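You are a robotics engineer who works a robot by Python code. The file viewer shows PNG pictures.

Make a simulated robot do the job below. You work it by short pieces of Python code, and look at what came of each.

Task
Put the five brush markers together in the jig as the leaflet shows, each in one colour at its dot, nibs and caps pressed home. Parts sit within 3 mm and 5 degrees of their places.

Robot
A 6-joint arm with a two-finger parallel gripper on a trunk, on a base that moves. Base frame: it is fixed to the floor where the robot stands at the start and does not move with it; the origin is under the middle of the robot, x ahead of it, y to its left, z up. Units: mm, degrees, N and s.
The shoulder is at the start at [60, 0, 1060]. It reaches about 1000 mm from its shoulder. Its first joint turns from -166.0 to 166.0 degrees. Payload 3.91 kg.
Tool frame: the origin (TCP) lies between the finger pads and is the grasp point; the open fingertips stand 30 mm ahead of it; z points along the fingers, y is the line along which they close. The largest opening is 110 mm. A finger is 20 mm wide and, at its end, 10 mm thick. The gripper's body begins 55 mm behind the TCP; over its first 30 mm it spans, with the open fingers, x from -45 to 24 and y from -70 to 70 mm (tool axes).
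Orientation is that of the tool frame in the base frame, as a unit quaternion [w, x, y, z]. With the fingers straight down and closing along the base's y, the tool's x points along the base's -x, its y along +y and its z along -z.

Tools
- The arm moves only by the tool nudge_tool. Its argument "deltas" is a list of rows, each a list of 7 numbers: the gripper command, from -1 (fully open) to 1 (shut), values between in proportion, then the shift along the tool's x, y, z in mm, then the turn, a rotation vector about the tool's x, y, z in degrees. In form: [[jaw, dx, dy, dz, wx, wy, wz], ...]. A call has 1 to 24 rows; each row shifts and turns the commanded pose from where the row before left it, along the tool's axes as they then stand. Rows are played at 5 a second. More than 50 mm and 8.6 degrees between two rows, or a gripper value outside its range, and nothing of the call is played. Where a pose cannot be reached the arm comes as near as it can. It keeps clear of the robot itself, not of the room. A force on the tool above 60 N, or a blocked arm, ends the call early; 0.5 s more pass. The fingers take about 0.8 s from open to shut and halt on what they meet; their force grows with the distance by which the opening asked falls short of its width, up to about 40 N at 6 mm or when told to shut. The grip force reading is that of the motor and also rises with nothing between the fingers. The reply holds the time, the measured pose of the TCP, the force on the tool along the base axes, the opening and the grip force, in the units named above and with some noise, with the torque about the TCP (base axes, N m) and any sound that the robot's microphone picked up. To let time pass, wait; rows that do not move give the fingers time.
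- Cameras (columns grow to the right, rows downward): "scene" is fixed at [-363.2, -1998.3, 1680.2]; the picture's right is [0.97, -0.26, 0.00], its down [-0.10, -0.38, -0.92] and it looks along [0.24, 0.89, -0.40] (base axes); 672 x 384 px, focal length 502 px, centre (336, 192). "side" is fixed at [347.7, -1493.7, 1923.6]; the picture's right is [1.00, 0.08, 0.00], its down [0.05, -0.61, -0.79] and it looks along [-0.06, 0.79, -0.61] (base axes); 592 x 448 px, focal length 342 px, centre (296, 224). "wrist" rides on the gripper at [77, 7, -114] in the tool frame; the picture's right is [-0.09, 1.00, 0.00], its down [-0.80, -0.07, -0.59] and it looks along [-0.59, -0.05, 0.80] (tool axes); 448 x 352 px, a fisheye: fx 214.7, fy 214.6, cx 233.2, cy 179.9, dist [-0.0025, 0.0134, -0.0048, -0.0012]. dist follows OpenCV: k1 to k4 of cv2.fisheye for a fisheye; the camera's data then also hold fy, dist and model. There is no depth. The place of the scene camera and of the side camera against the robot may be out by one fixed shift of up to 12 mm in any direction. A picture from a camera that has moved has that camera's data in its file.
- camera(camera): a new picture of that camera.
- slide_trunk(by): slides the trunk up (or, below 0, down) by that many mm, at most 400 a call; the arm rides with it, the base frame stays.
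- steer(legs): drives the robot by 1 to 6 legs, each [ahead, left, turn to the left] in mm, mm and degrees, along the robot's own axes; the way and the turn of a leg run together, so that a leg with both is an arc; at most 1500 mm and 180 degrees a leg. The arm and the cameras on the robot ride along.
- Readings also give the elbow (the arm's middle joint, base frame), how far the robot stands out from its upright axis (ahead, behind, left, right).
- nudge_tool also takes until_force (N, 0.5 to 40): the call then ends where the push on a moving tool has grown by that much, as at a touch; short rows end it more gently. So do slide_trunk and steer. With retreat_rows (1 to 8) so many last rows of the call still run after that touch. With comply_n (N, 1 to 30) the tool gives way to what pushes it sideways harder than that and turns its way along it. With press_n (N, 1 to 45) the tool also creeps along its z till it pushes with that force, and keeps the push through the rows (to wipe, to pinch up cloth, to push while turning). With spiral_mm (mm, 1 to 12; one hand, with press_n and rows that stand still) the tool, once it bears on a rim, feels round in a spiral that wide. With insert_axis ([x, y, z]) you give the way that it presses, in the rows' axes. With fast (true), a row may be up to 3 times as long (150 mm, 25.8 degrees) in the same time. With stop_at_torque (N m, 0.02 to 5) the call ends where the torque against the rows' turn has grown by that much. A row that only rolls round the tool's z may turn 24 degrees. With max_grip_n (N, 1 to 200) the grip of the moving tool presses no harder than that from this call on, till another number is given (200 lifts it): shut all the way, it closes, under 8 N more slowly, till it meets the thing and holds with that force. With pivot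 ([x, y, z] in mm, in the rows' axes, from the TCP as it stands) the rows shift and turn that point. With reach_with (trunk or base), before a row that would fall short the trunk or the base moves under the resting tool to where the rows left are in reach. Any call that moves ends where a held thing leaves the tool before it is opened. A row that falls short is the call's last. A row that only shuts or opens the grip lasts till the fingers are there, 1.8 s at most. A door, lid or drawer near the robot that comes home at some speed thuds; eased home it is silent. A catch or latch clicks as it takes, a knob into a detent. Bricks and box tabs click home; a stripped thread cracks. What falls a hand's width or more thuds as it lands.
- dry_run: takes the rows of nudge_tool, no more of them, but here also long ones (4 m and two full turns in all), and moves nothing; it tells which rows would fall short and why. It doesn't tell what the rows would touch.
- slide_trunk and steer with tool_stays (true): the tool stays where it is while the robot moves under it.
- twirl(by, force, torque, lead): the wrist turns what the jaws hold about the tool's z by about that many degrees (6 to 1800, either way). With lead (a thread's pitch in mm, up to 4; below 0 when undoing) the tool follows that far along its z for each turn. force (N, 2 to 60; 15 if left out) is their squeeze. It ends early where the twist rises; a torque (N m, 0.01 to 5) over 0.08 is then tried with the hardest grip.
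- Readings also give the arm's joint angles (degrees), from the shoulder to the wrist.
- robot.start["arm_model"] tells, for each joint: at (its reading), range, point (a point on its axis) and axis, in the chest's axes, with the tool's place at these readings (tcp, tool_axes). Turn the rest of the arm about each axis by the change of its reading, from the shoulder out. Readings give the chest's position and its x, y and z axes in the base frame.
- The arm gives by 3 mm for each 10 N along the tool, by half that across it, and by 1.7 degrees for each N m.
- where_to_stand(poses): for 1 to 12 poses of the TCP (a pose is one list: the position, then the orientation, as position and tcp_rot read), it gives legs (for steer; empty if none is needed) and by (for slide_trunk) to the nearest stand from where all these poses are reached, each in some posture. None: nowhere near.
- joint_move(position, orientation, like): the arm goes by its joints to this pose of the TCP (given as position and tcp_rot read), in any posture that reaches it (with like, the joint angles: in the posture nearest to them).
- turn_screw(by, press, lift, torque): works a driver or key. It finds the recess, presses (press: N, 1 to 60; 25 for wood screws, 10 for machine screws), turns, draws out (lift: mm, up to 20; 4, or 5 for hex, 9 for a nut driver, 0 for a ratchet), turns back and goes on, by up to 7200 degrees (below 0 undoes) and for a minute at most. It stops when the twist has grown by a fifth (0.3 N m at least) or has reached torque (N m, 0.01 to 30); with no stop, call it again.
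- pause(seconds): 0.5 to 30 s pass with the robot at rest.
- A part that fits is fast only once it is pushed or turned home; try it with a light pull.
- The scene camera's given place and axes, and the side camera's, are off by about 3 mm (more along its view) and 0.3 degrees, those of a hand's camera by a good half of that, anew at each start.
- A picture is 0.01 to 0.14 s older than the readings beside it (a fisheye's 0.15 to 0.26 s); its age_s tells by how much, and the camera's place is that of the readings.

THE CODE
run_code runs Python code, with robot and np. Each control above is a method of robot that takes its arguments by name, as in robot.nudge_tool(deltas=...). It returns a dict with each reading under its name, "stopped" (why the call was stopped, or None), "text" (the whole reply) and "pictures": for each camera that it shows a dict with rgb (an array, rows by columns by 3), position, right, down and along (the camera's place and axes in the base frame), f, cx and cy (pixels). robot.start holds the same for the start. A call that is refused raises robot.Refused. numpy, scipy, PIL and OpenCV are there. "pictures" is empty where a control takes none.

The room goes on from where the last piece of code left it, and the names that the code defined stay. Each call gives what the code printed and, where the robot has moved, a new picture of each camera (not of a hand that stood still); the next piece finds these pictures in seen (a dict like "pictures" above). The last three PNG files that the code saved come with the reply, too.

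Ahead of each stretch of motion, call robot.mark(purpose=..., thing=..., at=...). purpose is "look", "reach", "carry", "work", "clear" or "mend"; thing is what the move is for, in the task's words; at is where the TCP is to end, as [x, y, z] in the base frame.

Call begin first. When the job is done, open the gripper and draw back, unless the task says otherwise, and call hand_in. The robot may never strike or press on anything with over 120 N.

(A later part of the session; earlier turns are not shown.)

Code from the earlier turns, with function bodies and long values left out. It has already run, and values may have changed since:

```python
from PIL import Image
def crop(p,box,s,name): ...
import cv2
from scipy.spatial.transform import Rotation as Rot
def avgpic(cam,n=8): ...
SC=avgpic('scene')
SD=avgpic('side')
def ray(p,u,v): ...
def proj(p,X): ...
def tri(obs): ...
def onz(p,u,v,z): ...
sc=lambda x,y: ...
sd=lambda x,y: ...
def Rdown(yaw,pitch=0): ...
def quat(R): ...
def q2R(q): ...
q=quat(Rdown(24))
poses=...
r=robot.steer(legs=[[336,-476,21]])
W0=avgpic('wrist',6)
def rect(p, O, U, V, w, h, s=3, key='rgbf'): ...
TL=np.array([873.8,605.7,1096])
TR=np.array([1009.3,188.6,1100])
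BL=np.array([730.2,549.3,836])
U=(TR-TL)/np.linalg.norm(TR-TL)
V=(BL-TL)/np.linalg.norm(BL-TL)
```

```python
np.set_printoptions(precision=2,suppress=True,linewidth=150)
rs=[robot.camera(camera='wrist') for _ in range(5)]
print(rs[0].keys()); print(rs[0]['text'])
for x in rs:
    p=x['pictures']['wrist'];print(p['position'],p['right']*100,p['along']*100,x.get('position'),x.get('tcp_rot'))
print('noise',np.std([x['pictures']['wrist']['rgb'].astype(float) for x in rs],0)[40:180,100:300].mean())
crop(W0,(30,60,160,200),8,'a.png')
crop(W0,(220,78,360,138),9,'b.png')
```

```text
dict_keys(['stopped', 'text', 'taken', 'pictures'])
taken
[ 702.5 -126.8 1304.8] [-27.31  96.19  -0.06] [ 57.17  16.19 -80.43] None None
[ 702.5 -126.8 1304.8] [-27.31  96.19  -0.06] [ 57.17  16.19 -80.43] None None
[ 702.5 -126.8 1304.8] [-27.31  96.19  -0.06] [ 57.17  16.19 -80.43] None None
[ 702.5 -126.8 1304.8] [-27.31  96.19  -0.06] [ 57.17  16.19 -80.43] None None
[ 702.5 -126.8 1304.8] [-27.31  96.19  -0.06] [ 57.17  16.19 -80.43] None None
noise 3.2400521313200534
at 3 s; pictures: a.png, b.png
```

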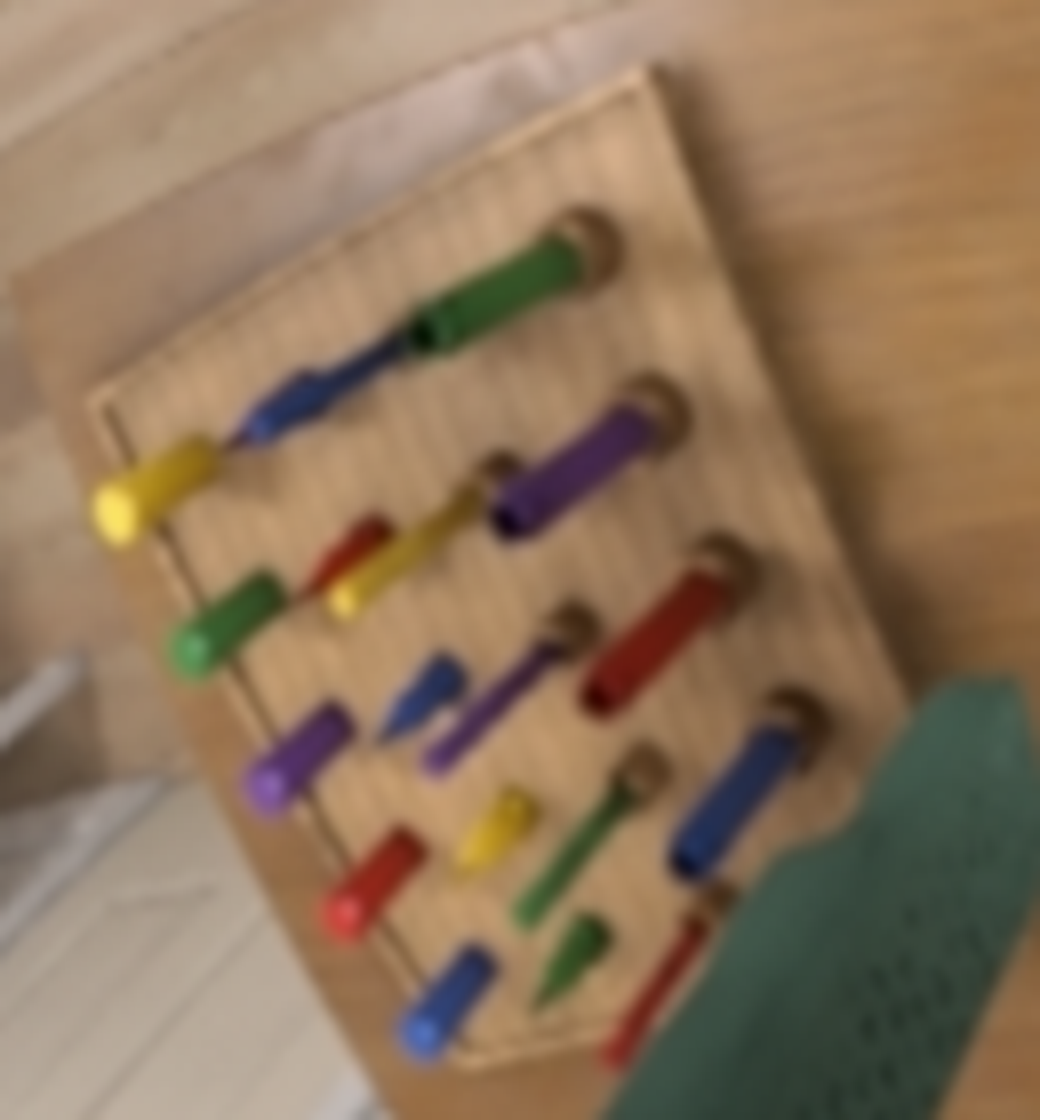

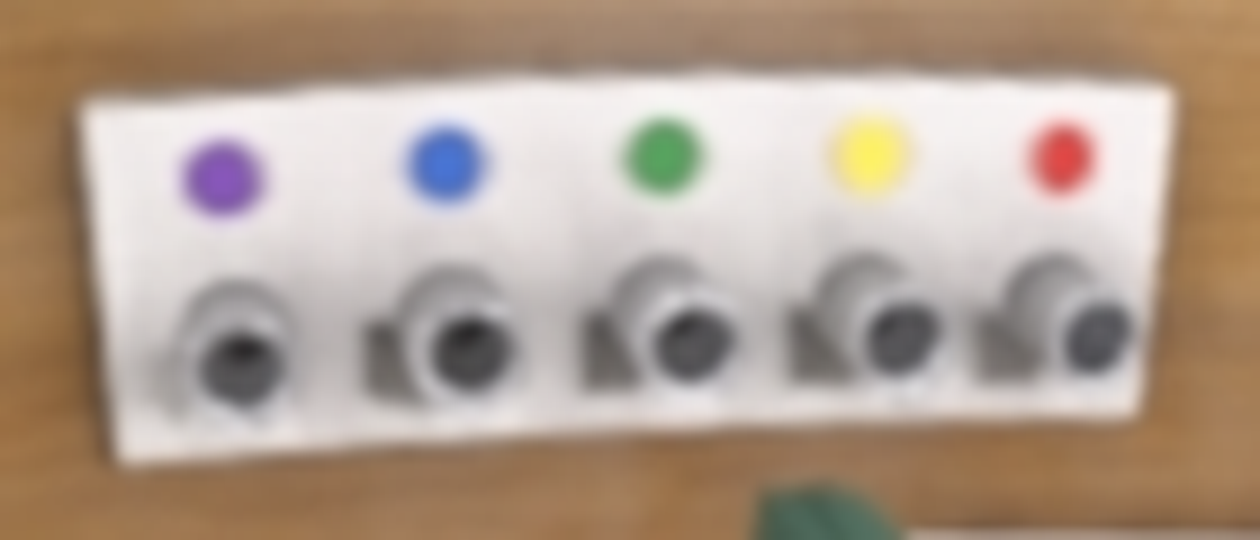

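```python
wa=lambda x,y:(W0,30+x/8,60+y/8)
wb=lambda x,y:(W0,220+x/9,78+y/9)
sdb=lambda x,y:(SD,415+x/10,232+y/10)
sdc=lambda x,y:(SD,370+x/10,120+y/10)
sca=lambda x,y:(SC,495+x/10,150+y/10)
pts={'bG':((422,335),(245,245),(298,264)),'bP':((508,520),(346,210),(362,222)),'bR':((598,697),(447,175),(425,190)),'bB':((688,860),(546,138),(487,160)),
'cP':((435,765),(570,255),(581,222)),'cG':((525,915),(670,220),(643,188)),'cY':((343,600),(468,297),(519,253)),
'kY':((115,515),(582,637),(769,490)),'kG':((192,652),(687,592),(831,450)),'kP':((268,785),(792,548),(888,408)),'kR':((345,912),(892,506),(943,370)),'kB':((425,1032),(994,462),(997,332))}
for k,(a,b,c) in pts.items():
    X,e=tri([wa(*a),sdb(*b)]);X2,e2=tri([wa(*a),sca(*c)]);print(k,X,np.round(e,1),X2,np.round(e2,1))
for k,a,b in [('P',(241,367),(466,962)),('B',(470,353),(412,905)),('G',(693,343),(359,852)),('Y',(903,338),(308,800)),('R',(1097,337),(259,748))]:
    X,e=tri([wb(*a),sdc(*b)]);print('sock',k,X,np.round(e,1))
for k,a,b in [('P',(223,178),(394,1020)),('B',(447,164),(342,963)),('G',(664,157),(289,907)),('Y',(871,156),(240,853)),('R',(1062,159),(191,801))]:
    X,e=tri([wb(*a),sdc(*b)]);print('dot',k,X,np.round(e,1))
```

```text
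bG [ 860.98 -398.85  938.25] [2.9 2.9] [ 854.1  -393.45  941.97] [2.2 2.2]
bP [ 909.69 -372.56  937.24] [2.8 2.8] [ 901.08 -365.87  944.54] [1.3 1.3]
bR [ 959.21 -345.94  936.36] [3. 3.] [ 948.95 -339.73  944.1 ] [1.1 1.1]
bB [1008.32 -318.94  936.43] [3.8 3.8] [ 996.96 -314.01  943.24] [0.7 0.7]
cP [ 990.28 -401.67  943.62] [3.5 3.5] [ 981.05 -396.13  947.89] [1.2 1.2]
cG [1039.39 -375.75  942.44] [3.9 3.9] [1028.87 -370.5   947.86] [0.2 0.2]
cY [ 941.25 -429.66  943.32] [3. 3.] [ 932.45 -422.44  949.28] [1.2 1.2]
kY [ 955.18 -570.41  899.57] [2.8 2.8] [ 947.67 -562.31  904.66] [1. 1.]
kG [1003.85 -542.99  898.01] [3.2 3.2] [ 995.9  -535.66  903.59] [0.1 0.1]
kP [1052.82 -516.61  897.7 ] [3.7 3.7] [1043.09 -508.91  904.39] [0.7 0.7]
kR [1101.55 -490.33  897.37] [3.6 3.6] [1090.47 -482.72  904.67] [0.7 0.7]
kB [1151.6  -463.03  897.24] [4.3 4.3] [1138.59 -455.77  904.84] [1.1 1.1]
sock P [841.33 -60.54 898.41] [2.9 2.9]
sock B [822.94 -12.94 899.05] [3.1 3.1]
sock G [804.35  35.12 898.44] [3.2 3.2]
sock Y [785.39  82.36 899.23] [3.2 3.2]
sock R [765.87 127.53 902.67] [2.9 2.9]
dot P [807.98 -74.08 870.29] [3.7 3.7]
dot B [789.65 -26.4  870.37] [4.1 4.1]
dot G [770.37  20.9  871.56] [3.6 3.6]
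dot Y [751.49  67.82 873.28] [3.5 3.5]
dot R [732.01 113.73 875.5 ] [2.7 2.7]
at 3 s; pictures: none, as the robot has not moved
```

```python
from scipy.interpolate import CubicSpline
ST={'P':np.array(r['position']),'R':q2R(r['tcp_rot']),'jaw':-1.0}
LOG=[]
def jaw_of(w): return float(np.clip(1-2*w/110,-1,1))
def upd(r,tag=''):
    ST['P']=np.array(r['position'],float);ST['R']=q2R(r['tcp_rot']);ST['r']=r
    LOG.append((tag,{k:v for k,v in r.items() if k!='pictures'}))
def show(r):
    R=q2R(r['tcp_rot'])
    print('t',r['clock'],'pos',r['position'],'tilt',np.round(np.degrees(R[:2,2]),2),'yaw %.2f'%np.degrees(np.arctan2(-R[0,1],R[1,1])),'F',r['contact_force'],'T',r['ft_torque'],'w',r['gripper_width'],'gf',r['gripper_force'],'stopped:',r['stopped'])
    known=('clock','position','tcp_rot','contact_force','ft_torque','gripper_width','gripper_force','joint angles','elbow','trunk travel','robot x','stands out','chest')
    for l in r['text'].split('\n'):
        if not l.startswith(known): print('   >',l)
def rounded(pts,rad):
    pts=[np.asarray(p,float) for p in pts];out=[pts[0]]
    for i in range(1,len(pts)-1):
        a,b,c=pts[i-1],pts[i],pts[i+1]
        ri=rad[i-1] if np.ndim(rad) else rad
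        la,lc=np.linalg.norm(a-b),np.linalg.norm(c-b)
        da=min(ri,la*(1 if i==1 else .5));dc=min(ri,lc*(1 if i==len(pts)-2 else .5))
        p0=b+(a-b)*da/la;p2=b+(c-b)*dc/lc
        for t in np.linspace(0,1,16): out.append((1-t)**2*p0+2*t*(1-t)*b+t*t*p2)
    out.append(pts[-1]);return np.array(out)
def sample(pts,rad=40,vmax=48,v0=10,v1=8,acc=16):
    c=rounded(pts,rad);s=np.r_[0,np.cumsum(np.linalg.norm(np.diff(c,axis=0),axis=1))];L=s[-1]
    for n in range(1,200):
        k=np.arange(n);v=np.minimum(np.minimum(v0+acc*k,v1+acc*k[::-1]),vmax).astype(float)
        if v.sum()>=L:break
    ss=np.cumsum(v*L/v.sum())
    return np.stack([np.interp(ss,s,c[:,i]) for i in range(3)],1),ss/max(L,1e-9)
def mkrows(Ps,Rs,js,P0=None,R0=None):
    P=ST['P'].copy() if P0 is None else P0;R=ST['R'].copy() if R0 is None else R0;rows=[]
    for p,Rn,j in zip(Ps,Rs,js):
        d=R.T@(p-P);w=Rot.from_matrix(R.T@Rn).as_rotvec(degrees=True)
        rows.append([float(j)]+[round(float(a),3) for a in d]+[round(float(a),4) for a in w]);P,R=p,Rn
    return rows
def plan(way,R=None,jaw=None,jaw_from=0.0,**kw):
    Ps,fr=sample([ST['P']]+list(way),**kw)
    R=ST['R'] if R is None else R
    w=Rot.from_matrix(ST['R'].T@R).as_rotvec()
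    Rs=[ST['R']@Rot.from_rotvec(w*f).as_matrix() for f in fr]
    js=[ST['jaw'] if (jaw is None or f<jaw_from) else jaw for f in fr]
    return mkrows(Ps,Rs,js)
def play(rows,tag='',**kw):
    assert len(rows)<=24,len(rows)
    r=robot.nudge_tool(deltas=rows,**kw);ST['jaw']=rows[-1][0];upd(r,tag);show(r);return r
VIEWS={'W0':W0}
def look(name,n=8):
    p=avgpic('wrist',n);p['tcp']=ST['P'].copy();p['R']=ST['R'].copy();p['w']=ST['r']['gripper_width'];VIEWS[name]=p;return p
YAW=21.0;RD=Rdown(YAW)
rows=plan([[900,-290,1075],[954,-343,1010]],RD,jaw=jaw_of(44),rad=80)
print(len(rows));print(robot.dry_run(deltas=rows)['text'])
robot.mark(purpose="reach",thing="red barrel",at=[954,-343,1010])
r=play(rows,'hover red barrel')
print(r['joint angles'],r['pictures'].keys(),r['pictures']['wrist']['position'])
W1=look('W1');print(W1['position'],ST['R'].T@(W1['position']-ST['P']))
crop(W1,(40,0,380,220),4,'a.png')
```

```text
11
every row is in reach
t 6.5 pos [955.1, -343.9, 1009.5] tilt [-0.11 -0.02] yaw 20.85 F [-0.1, 0.3, -0.6] T [0.01, 0.0, -0.01] w 44.5 gf 0.1 stopped: None
   > joints allow a turn about the tool's z of: [180.0, -160.0]
Traceback (most recent call last):
  File "code8", line 56, in <module>
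    print(r['joint angles'],r['pictures'].keys(),r['pictures']['wrist']['position'])
                                                 ~~~~~~~~~~~~~^^^^^^^^^
KeyError: 'wrist'
at 7 s; pictures: scene, wrist, side
```

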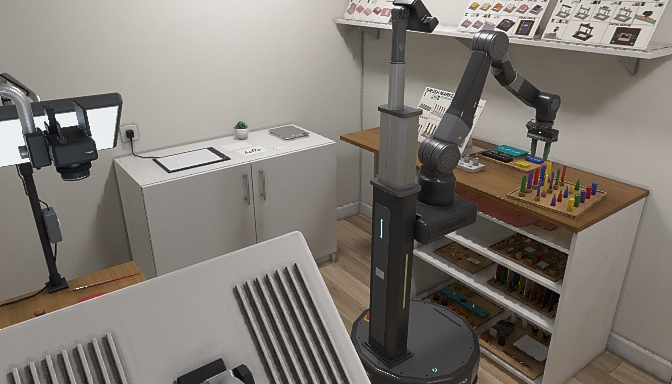

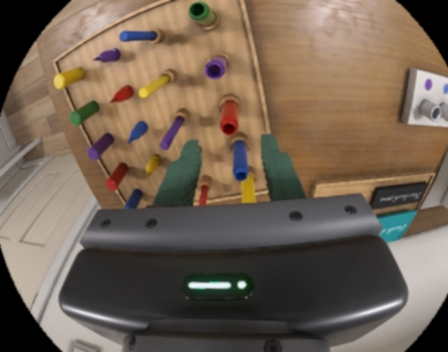

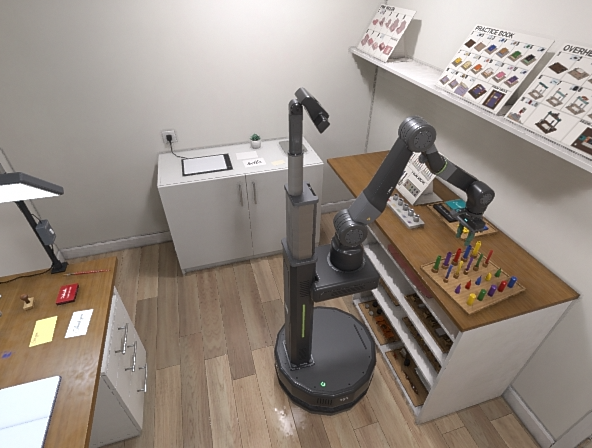

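```python
print(r['text'])
W1=look('W1',10);print(W1['position'],ST['R'].T@(W1['position']-ST['P']))
crop(W1,(40,0,200,215),6,'a.png')
crop(W1,(150,0,320,215),6,'b.png')
```

```text
clock: 6.5
position: [955.1, -343.9, 1009.5]
tcp_rot: [-0.001, -0.181, 0.984, 0.0]
contact_force: [-0.1, 0.3, -0.6]
ft_torque: [0.01, 0.0, -0.01]
gripper_width: 44.5
gripper_force: 0.1
joint angles: [7.2, 33.7, 0.0, 87.7, 0.0, 58.5, -7.3]
elbow: [663.8, -349.5, 1442.7]
joints allow a turn about the tool's z of: [180.0, -160.0]
trunk travel left (down, up): [-475.0, 65.0]
robot x, y, heading: [413.7, -416.5, 20.9]
stands out: [583.0, 280.0, 280.0, 280.0]
chest position: [419.3, -415.3, 1059.9]
chest axes: [[0.9344, 0.3562, -0.001], [-0.3562, 0.9344, 0.0003], [0.0011, 0.0001, 1.0]]
[ 880.4 -364.8 1124.1] [  77.47    7.09 -114.45]
at 7 s; pictures: a.png, b.png
```

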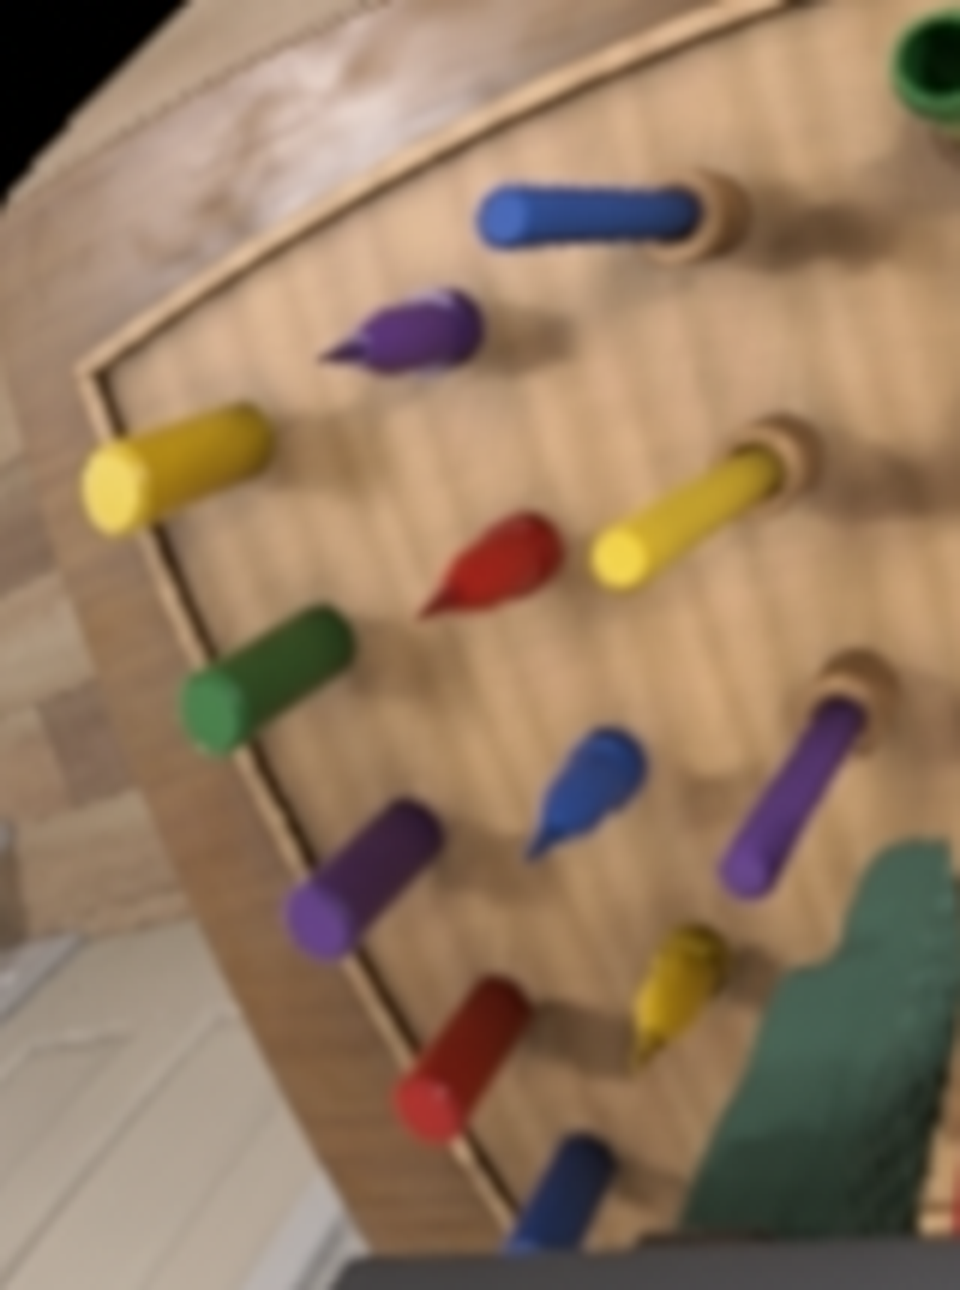

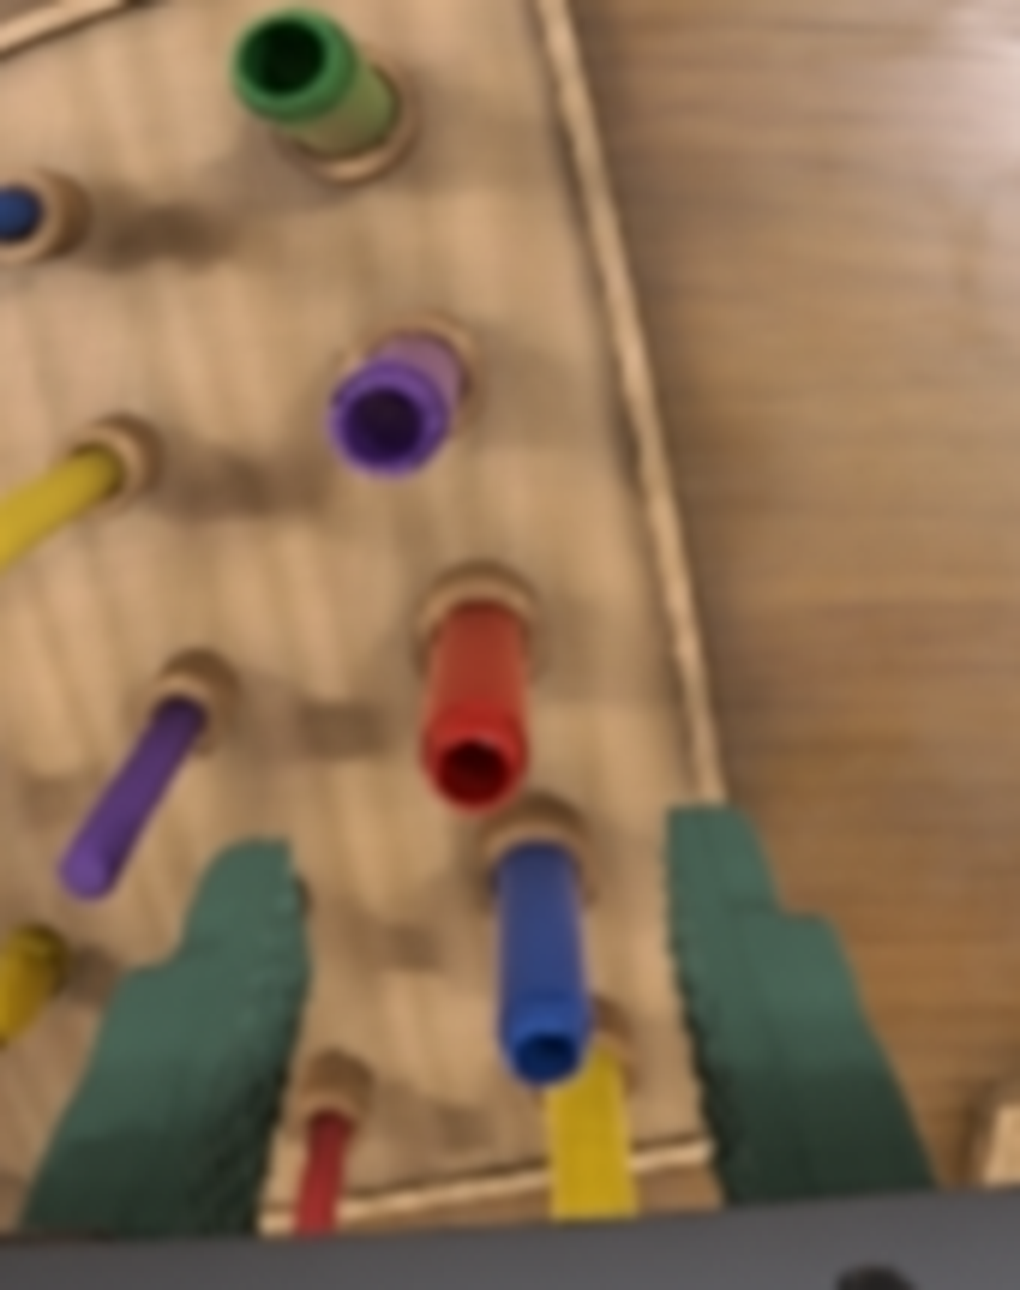

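```python
from scipy.optimize import least_squares
from scipy.ndimage import map_coordinates
from scipy.spatial import ConvexHull
from PIL import ImageDraw
CAM_R=np.array([[-0.0877,0.9961,0.0012],[-0.8017,-0.0699,-0.5937],[-0.5913,-0.053,0.8047]]).T # columns right,down,along in tool
CAM_P=np.array([77.3,7.3,-114.3])
def camR(p): return np.stack([p['right'],p['down'],p['along']],1)
def toolpose(p):
    R=camR(p)@np.linalg.inv(CAM_R);u,s,vt=np.linalg.svd(R);R=u@vt
    return p['position']-R@CAM_P,R
for p in (W0,W1):
    P_,R_=toolpose(p);print(P_,np.degrees(R_[:2,2]),np.degrees(np.arctan2(-R_[0,1],R_[1,1])))
TC=dict(W1);TC.update(position=CAM_P,right=CAM_R[:,0],down=CAM_R[:,1],along=CAM_R[:,2])
def overlay(p,curves,box,s,name=None,col=(255,255,255)):
    im=Image.fromarray(p['rgb']).crop(box);im=im.resize((im.width*s,im.height*s),Image.BICUBIC);d=ImageDraw.Draw(im)
    for c in curves:
        c=(np.atleast_2d(c)-np.array(box[:2]))*s
        if len(c)==1: d.ellipse([c[0,0]-2,c[0,1]-2,c[0,0]+2,c[0,1]+2],outline=col)
        else: d.line([tuple(a) for a in c],fill=col,width=1)
    if name: im.save(name)
    return im
def fingers(w):
    cs=[]
    for sg in (-1,1):
        cs.append(proj(TC,[[10,sg*w/2,z] for z in np.linspace(-30,30,20)]+[[-10,sg*w/2,z] for z in np.linspace(30,-30,20)]))
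        cs.append(proj(TC,[[10,sg*w/2,30],[10,sg*(w/2+10),30]]))
    return cs
overlay(W1,fingers(44.5),(150,120,315,215),8,'a.png')
overlay(W0,fingers(110),(95,120,370,215),5,'b.png')
w1a=lambda x,y:(W1,40+x/6,y/6);w1b=lambda x,y:(W1,150+x/6,y/6)
for k,b in dict(bG=w1b(283,57),bP=w1b(385,423),bR=w1b(473,770),bB=w1b(544,1053),cP=w1a(746,870),cY=w1a(620,559),kY=w1a(115,488),kG=w1a(213,710),kP=w1a(318,918),kR=w1a(428,1104)).items():
    X,e=tri([wa(*pts[k][0]),b]);print(k,X,np.round(e,1))
```

```text
[ 777.38 -105.98 1190.55] [0.03 0.04] 20.88253267630974
[ 955.51 -343.78 1010.04] [0.14 0.14] 20.896913641114267
bG [ 859.18 -400.75  934.69] [0.4 0.4]
bP [ 908.28 -373.73  934.07] [0. 0.]
bR [ 958.35 -346.94  933.03] [0.5 0.5]
bB [1007.69 -320.    932.85] [1.1 1.1]
cP [ 991.09 -405.48  936.78] [0.1 0.1]
cY [ 940.81 -432.43  938.44] [0. 0.]
kY [ 953.03 -571.93  897.62] [0.7 0.7]
kG [1009.22 -555.53  884.55] [0.7 0.7]
kP [1063.15 -531.31  880.28] [0.4 0.4]
kR [1106.42 -496.9   888.77] [1.1 1.1]
at 7 s; pictures: a.png, b.png
```

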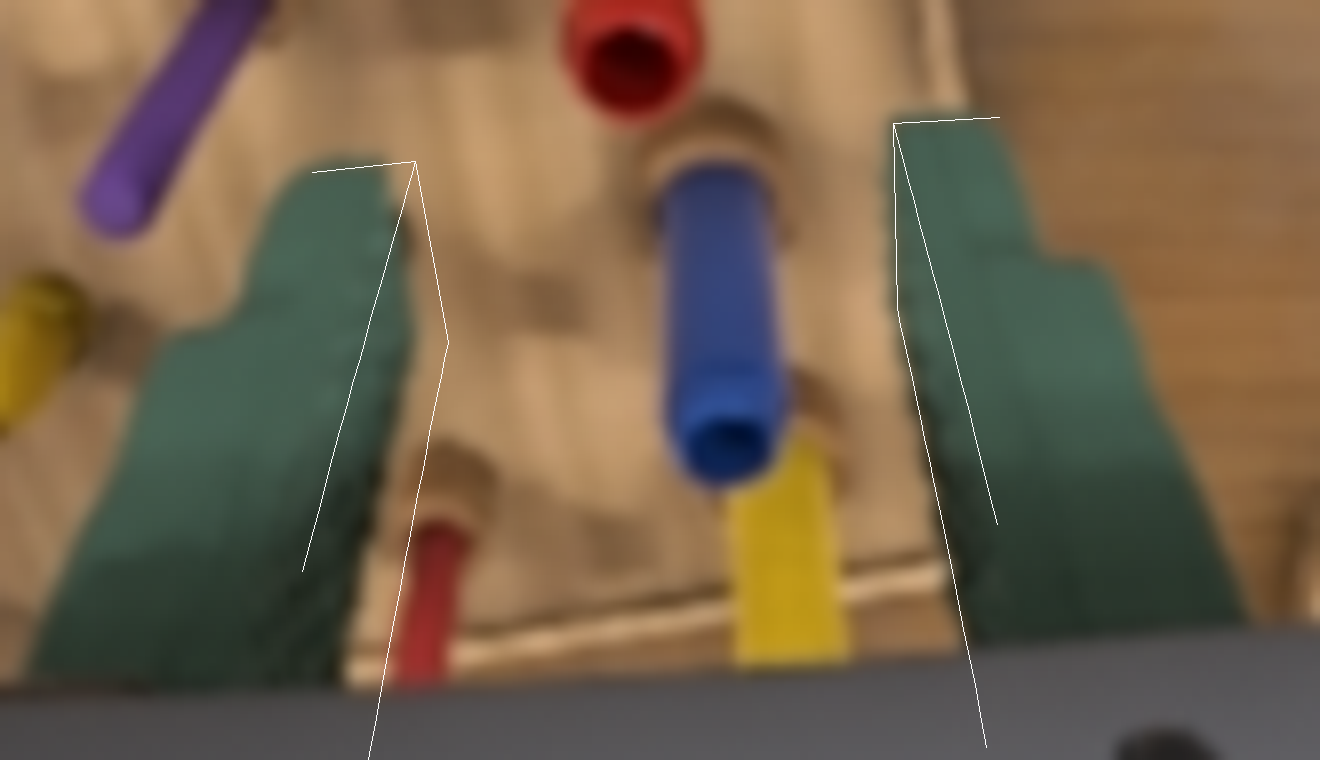

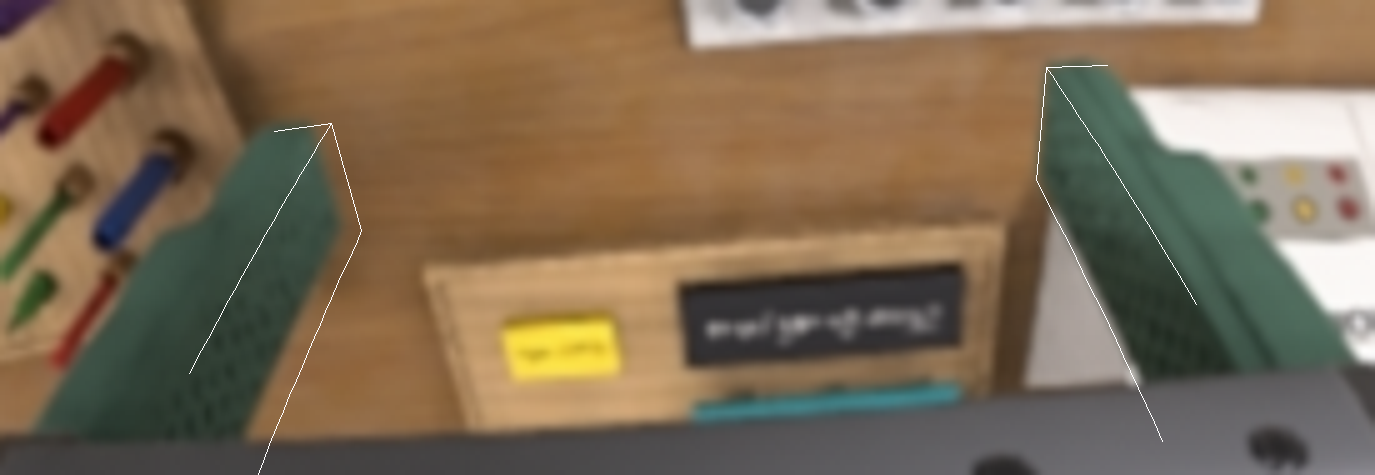

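```python
CAL={'dp':np.array([0,1.7,0.]),'dw':np.zeros(3)}
def ccam(p,dp=None,dw=None,vp=None,vw=None):
    dp=CAL['dp'] if dp is None else dp;dw=CAL['dw'] if dw is None else dw
    if '_tp' not in p: p['_tp']=toolpose(p)
    P_,R_=p['_tp']
    vp=p.get('vp',np.zeros(3)) if vp is None else vp;vw=p.get('vw',np.zeros(3)) if vw is None else vw
    C=Rot.from_rotvec(R_@np.radians(dw)+np.radians(vw)).as_matrix()@camR(p)
    return dict(model='fisheye',f=p['f'],fy=p['fy'],cx=p['cx'],cy=p['cy'],dist=p['dist'],position=p['position']+R_@dp+vp,right=C[:,0],down=C[:,1],along=C[:,2],rgb=p['rgb'],rgbf=p['rgbf'])
def tcam(p,dp=None,dw=None):
    dp=CAL['dp'] if dp is None else dp;dw=CAL['dw'] if dw is None else dw
    C=Rot.from_rotvec(np.radians(dw)).as_matrix()@CAM_R
    return dict(model='fisheye',f=p['f'],fy=p['fy'],cx=p['cx'],cy=p['cy'],dist=p['dist'],position=CAM_P+dp,right=C[:,0],down=C[:,1],along=C[:,2],rgb=p['rgb'],rgbf=p['rgbf'])
ANG=np.linspace(0,2*np.pi,36,endpoint=False)
def rings(base,prof,axis=(0,0,1.)):
    a=np.asarray(axis,float);a=a/np.linalg.norm(a);e1=np.cross([0,1,0],a);e1/=np.linalg.norm(e1);e2=np.cross(a,e1)
    c=np.cos(ANG)[:,None]*e1+np.sin(ANG)[:,None]*e2
    return np.array([np.asarray(base,float)+a*h+rr*c for h,rr in prof])
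def hulls(cam,rg):
    uv=proj(cam,rg);H=[]
    if len(uv)==1: 
        q=uv[0];return [q[ConvexHull(q).vertices]]
    for i in range(len(uv)-1):
        q=np.vstack([uv[i],uv[i+1]]);H.append(q[ConvexHull(q).vertices])
    return H
def sdist(H,pts):
    D=[]
    for h in H:
        e=np.roll(h,-1,0)-h;n=np.stack([e[:,1],-e[:,0]],1);n/=np.maximum(np.linalg.norm(n,axis=1),1e-9)[:,None]
        D.append((pts@n.T-(h*n).sum(1)).max(1))
    return np.min(D,0)
def outline(H,step=1.0):
    Ps=[];Ns=[]
    for h in H:
        c=np.vstack([h,h[:1]]);s=np.r_[0,np.cumsum(np.linalg.norm(np.diff(c,axis=0),axis=1))]
        t=np.arange(0,s[-1],step);i=np.searchsorted(s,t,side='right')-1;e=c[i+1]-c[i];e/=np.linalg.norm(e,axis=1)[:,None]
        Ps.append(c[i]+e*(t-s[i])[:,None]);Ns.append(np.stack([e[:,1],-e[:,0]],1))
    Ps=np.vstack(Ps);Ns=np.vstack(Ns);k=sdist(H,Ps+0.3*Ns)>0.15
    Ps,Ns=Ps[k],Ns[k];keep=[]
    for i in range(len(Ps)):
        if not keep or np.min(np.linalg.norm(Ps[keep]-Ps[i],axis=1))>0.7*step: keep.append(i)
    return Ps[keep],Ns[keep]
def samp(img,xy):
    return np.stack([map_coordinates(img[...,c],[xy[...,1]-.5,xy[...,0]-.5],order=1,mode='nearest') for c in range(3)],-1)
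def edges(img,Ps,Ns,d=2.5,mincon=25,test=None):
    ts=np.linspace(-d,d,21);Ps=Ps.copy();ok=np.ones(len(Ps),bool)
    for it in range(2):
        S=samp(img,Ps[:,None]+ts[None,:,None]*Ns[:,None]);ci=S[:,:2].mean(1);co=S[:,-2:].mean(1);df=co-ci;con=np.linalg.norm(df,axis=1)
        a=((S-ci[:,None])*df[:,None]).sum(-1)/np.maximum(con,1e-6)[:,None]**2
        ok&=(con>mincon)&(a.min(1)>-.25)&(a.max(1)<1.25)
        off=np.zeros(len(Ps))
        for i in range(len(Ps)):
            j=np.where((a[i,:-1]<.5)&(a[i,1:]>=.5))[0]
            if len(j)!=1: ok[i]=False;continue
            j=j[0];off[i]=ts[j]+(ts[1]-ts[0])*(.5-a[i,j])/(a[i,j+1]-a[i,j])
        Ps=Ps+off[:,None]*Ns
    if test is not None: ok&=test(ci,co)
    ok&=(Ps[:,1]>2)&(Ps[:,0]>2)&(Ps[:,0]<445)&(Ps[:,1]<205-(Ps[:,0]-100)*0.055)
    return Ps[ok]
def hsv(c):
    return cv2.cvtColor(np.asarray(c,np.float32).reshape(-1,1,3)/255,cv2.COLOR_RGB2HSV)[:,0]
def iscol(c,col):
    h,s,v=hsv(c).T
    return {'R':((h<14)|(h>340))&(s>.55),'Y':(h>39)&(h<66)&(s>.5),'G':(h>75)&(h<140)&(s>.33),'B':(h>205)&(h<240)&(s>.35),'P':(h>255)&(h<325)&(s>.3)}[col]
def iswood(c):
    h,s,v=hsv(c).T;return (h>12)&(h<39)&(s<.65)&(s>.1)
def ctest(col,wood=True): return lambda ci,co: iscol(ci,col)&(iswood(co) if wood else ~iscol(co,col))
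def dots(p,pts_list,curves,box,s,name=None):
    im=overlay(p,curves,box,s);d=ImageDraw.Draw(im)
    for q in pts_list:
        for a in (q-np.array(box[:2]))*s: d.point([tuple(a),(a[0]+1,a[1]),(a[0],a[1]+1),(a[0]+1,a[1]+1)],fill=(0,255,255))
    if name: im.save(name)
    return im
# initial part table
PARTS={}
order={'b':'GPRBY','c':'BYPGR','n':'PRBYG','k':'YGPRB'}
u_=np.array([49.5,26.8]);v_=np.array([31.3,-57.2]);o_=np.array([858.6,-399.2])
for j,t in enumerate('bcnk'):
    for i,c in enumerate(order[t]): PARTS[t+c]=o_+i*u_+j*v_
SH=dict(z0=853.,bh=80,br=8.8,bnh=8,bnr=7.2,ch=85,cr=4.8,kh=45,kr=10,nh=45,nr=8.5,nh1=8,nr1=7.5,nh2=18,nh3=30,nr3=3.5)
def prof(t,S=None):
    S=S or SH
    if t=='b': return [(16,S['br']),(45,S['br']),(S['bh']-S['bnh'],S['br']),(S['bh']-S['bnh'],S['bnr']),(S['bh'],S['bnr'])]
    if t=='c': return [(16,S['cr']),(40,S['cr']),(65,S['cr']),(S['ch'],S['cr'])]
    if t=='k': return [(0,S['kr']),(22,S['kr']),(S['kh'],S['kr'])]
    if t=='n': return [(0,S['nr']),(S['nh1'],S['nr']),(S['nh1'],S['nr1']),(S['nh2'],S['nr1']),(S['nh3'],S['nr3']),(S['nh'],.6)]
def partH(cam,k,xy=None,S=None):
    S=S or SH;xy=PARTS[k] if xy is None else xy
    return hulls(cam,rings([xy[0],xy[1],S['z0']],prof(k[0],S)))
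def drawparts(p,keys,box,s,name):
    cam=ccam(p);return dots(p,[outline(partH(cam,k),.7)[0] for k in keys],[],box,s,name)
drawparts(W1,PARTS,(40,0,280,215),5,'a.png');drawparts(W0,PARTS,(30,70,160,200),8,'b.png')
```

```text
at 7 s; pictures: a.png, b.png
```

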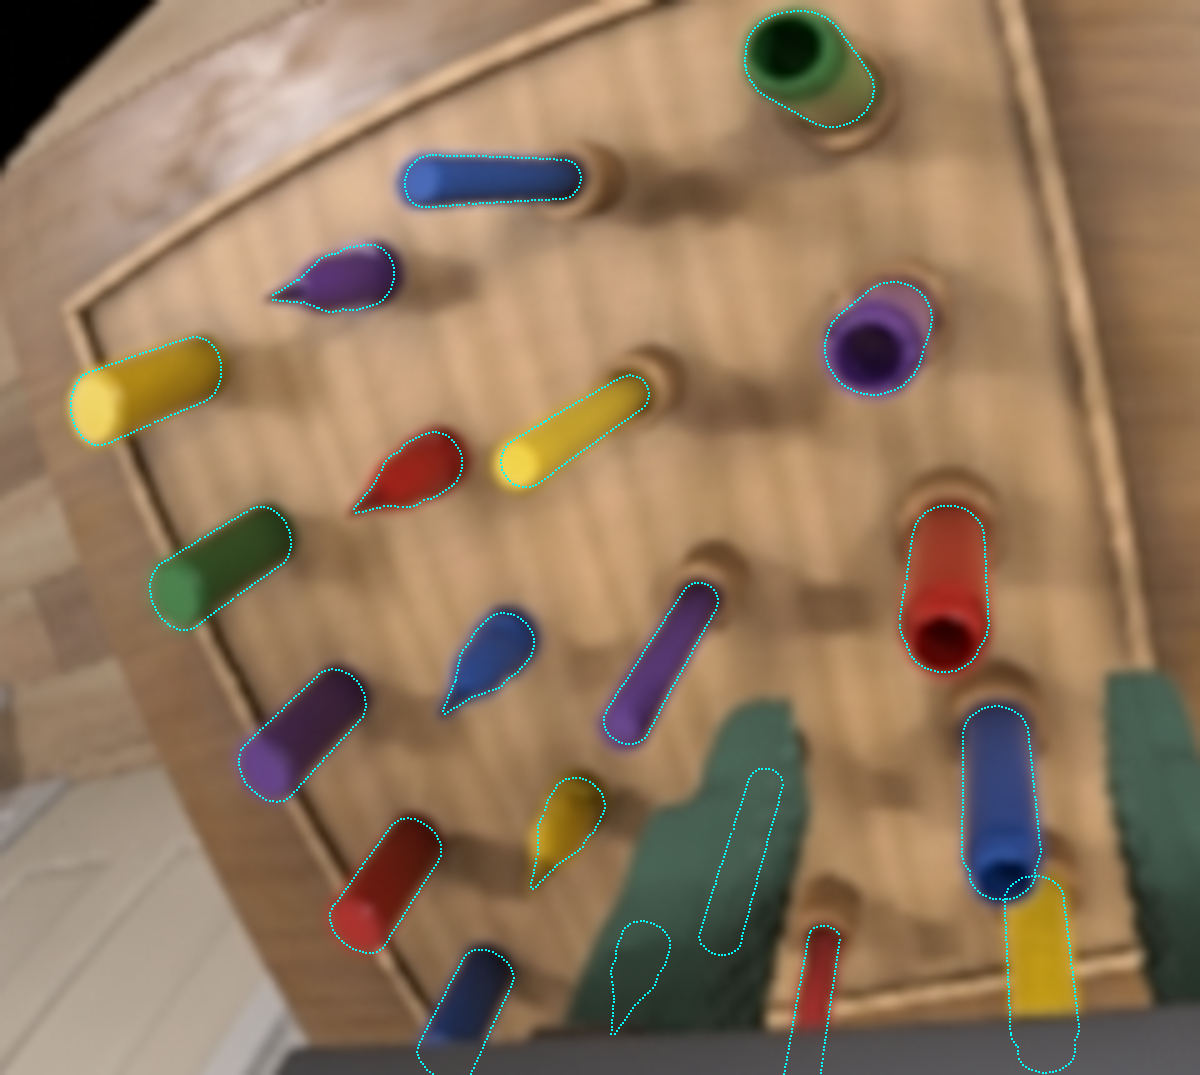

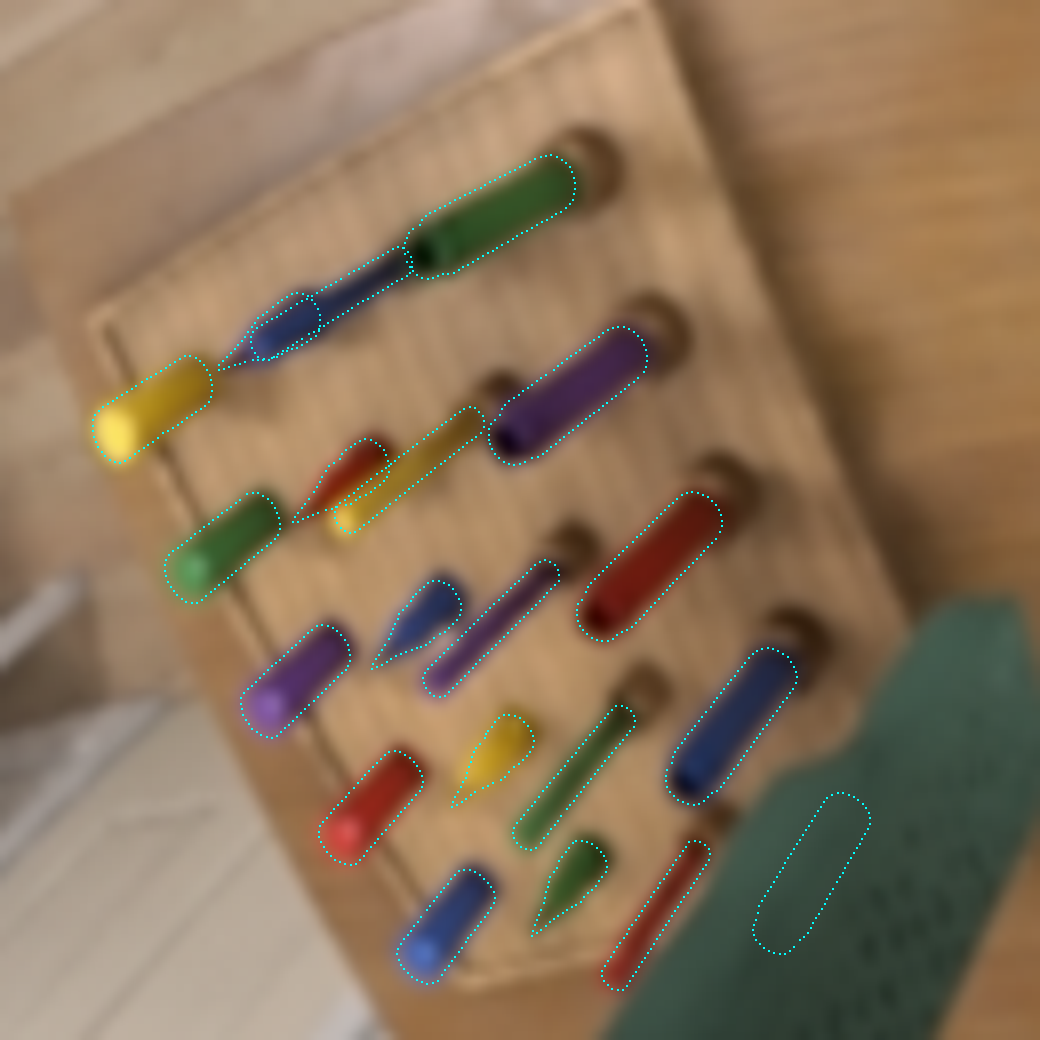

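```python
def isfinger(c):
    h,s,v=hsv(c).T;return (h>105)&(h<175)&(s>.12)&(s<.5)
def fingerH(cam,w,F):
    H=[]
    for sg in (-1,1):
        q=np.array([[x,sg*(w/2+F[0]+t),z] for x in (-F[1],F[1]) for t in (0,9) for z in (-15,F[2])])
        q=proj(cam,q);H.append(q[ConvexHull(q).vertices])
    return H
FING=np.array([0.8,10.,30.])
def finger_edges(p,w):
    cam=tcam(p);H=fingerH(cam,w,FING);out=[]
    for h,sg in zip(H,(-1,1)):
        Ps,Ns=outline([h],1.0);k=(Ns[:,0]*sg<-.5)|(Ns[:,1]<-.9)
        out.append(edges(p['rgbf'],Ps[k],Ns[k],3,25,lambda ci,co:isfinger(ci)&iswood(co)))
    return np.vstack(out)
W0['w']=110.;W1['w']=44.3
FE=[(p,finger_edges(p,p['w'])) for p in (W0,W1)]
def fres(x):
    return np.concatenate([sdist(fingerH(tcam(p,x[:3],np.zeros(3)),p['w'],[x[3],10,30]),e) for p,e in FE]+[x[:3]/10])
s=least_squares(fres,[0,1.7,0,.8],loss='soft_l1',f_scale=.3);print(s.x,np.std(s.fun),len(s.fun))
dots(W1,[FE[1][1]],[np.vstack([h,h[:1]]) for h in fingerH(tcam(W1,s.x[:3],np.zeros(3)),44.3,[s.x[3],10,30])],(150,120,315,215),8,'a.png')
dots(W0,[FE[0][1]],[np.vstack([h,h[:1]]) for h in fingerH(tcam(W0,s.x[:3],np.zeros(3)),110,[s.x[3],10,30])],(95,120,370,215),5,'b.png')
def part_edges(p,k,others=None):
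    cam=ccam(p);Ps,Ns=outline(partH(cam,k),1.0)
    if others:
        for o in others:
            if o!=k and len(Ps):
                kk=sdist(partH(cam,o),Ps)>3.5;Ps,Ns=Ps[kk],Ns[kk]
    if len(Ps)==0: return Ps
    return edges(p['rgbf'],Ps,Ns,2.5,25,ctest(k[1]))
OBS=[(p,k,part_edges(p,k,list(PARTS))) for p in (W0,W1) for k in PARTS]
OBS=[o for o in OBS if len(o[2])>=8];print([(k,len(e)) for p,k,e in OBS])
```

```text
[-2.22  1.63  2.45  0.81] 0.4302984338161866 215
[('bG', 46), ('bP', 46), ('bR', 50), ('bB', 52), ('cP', 16), ('cG', 29), ('cR', 24), ('nB', 14), ('nY', 25), ('nG', 19), ('kY', 36), ('kG', 36), ('kP', 37), ('kR', 40), ('kB', 39), ('bG', 41), ('bP', 52), ('bR', 78), ('bB', 71), ('bY', 34), ('cB', 81), ('cY', 67), ('cP', 81), ('cR', 32), ('nP', 53), ('nR', 53), ('nB', 49), ('nY', 44), ('kY', 80), ('kG', 79), ('kP', 76), ('kR', 73), ('kB', 22)]
at 7 s; pictures: a.png, b.png
```

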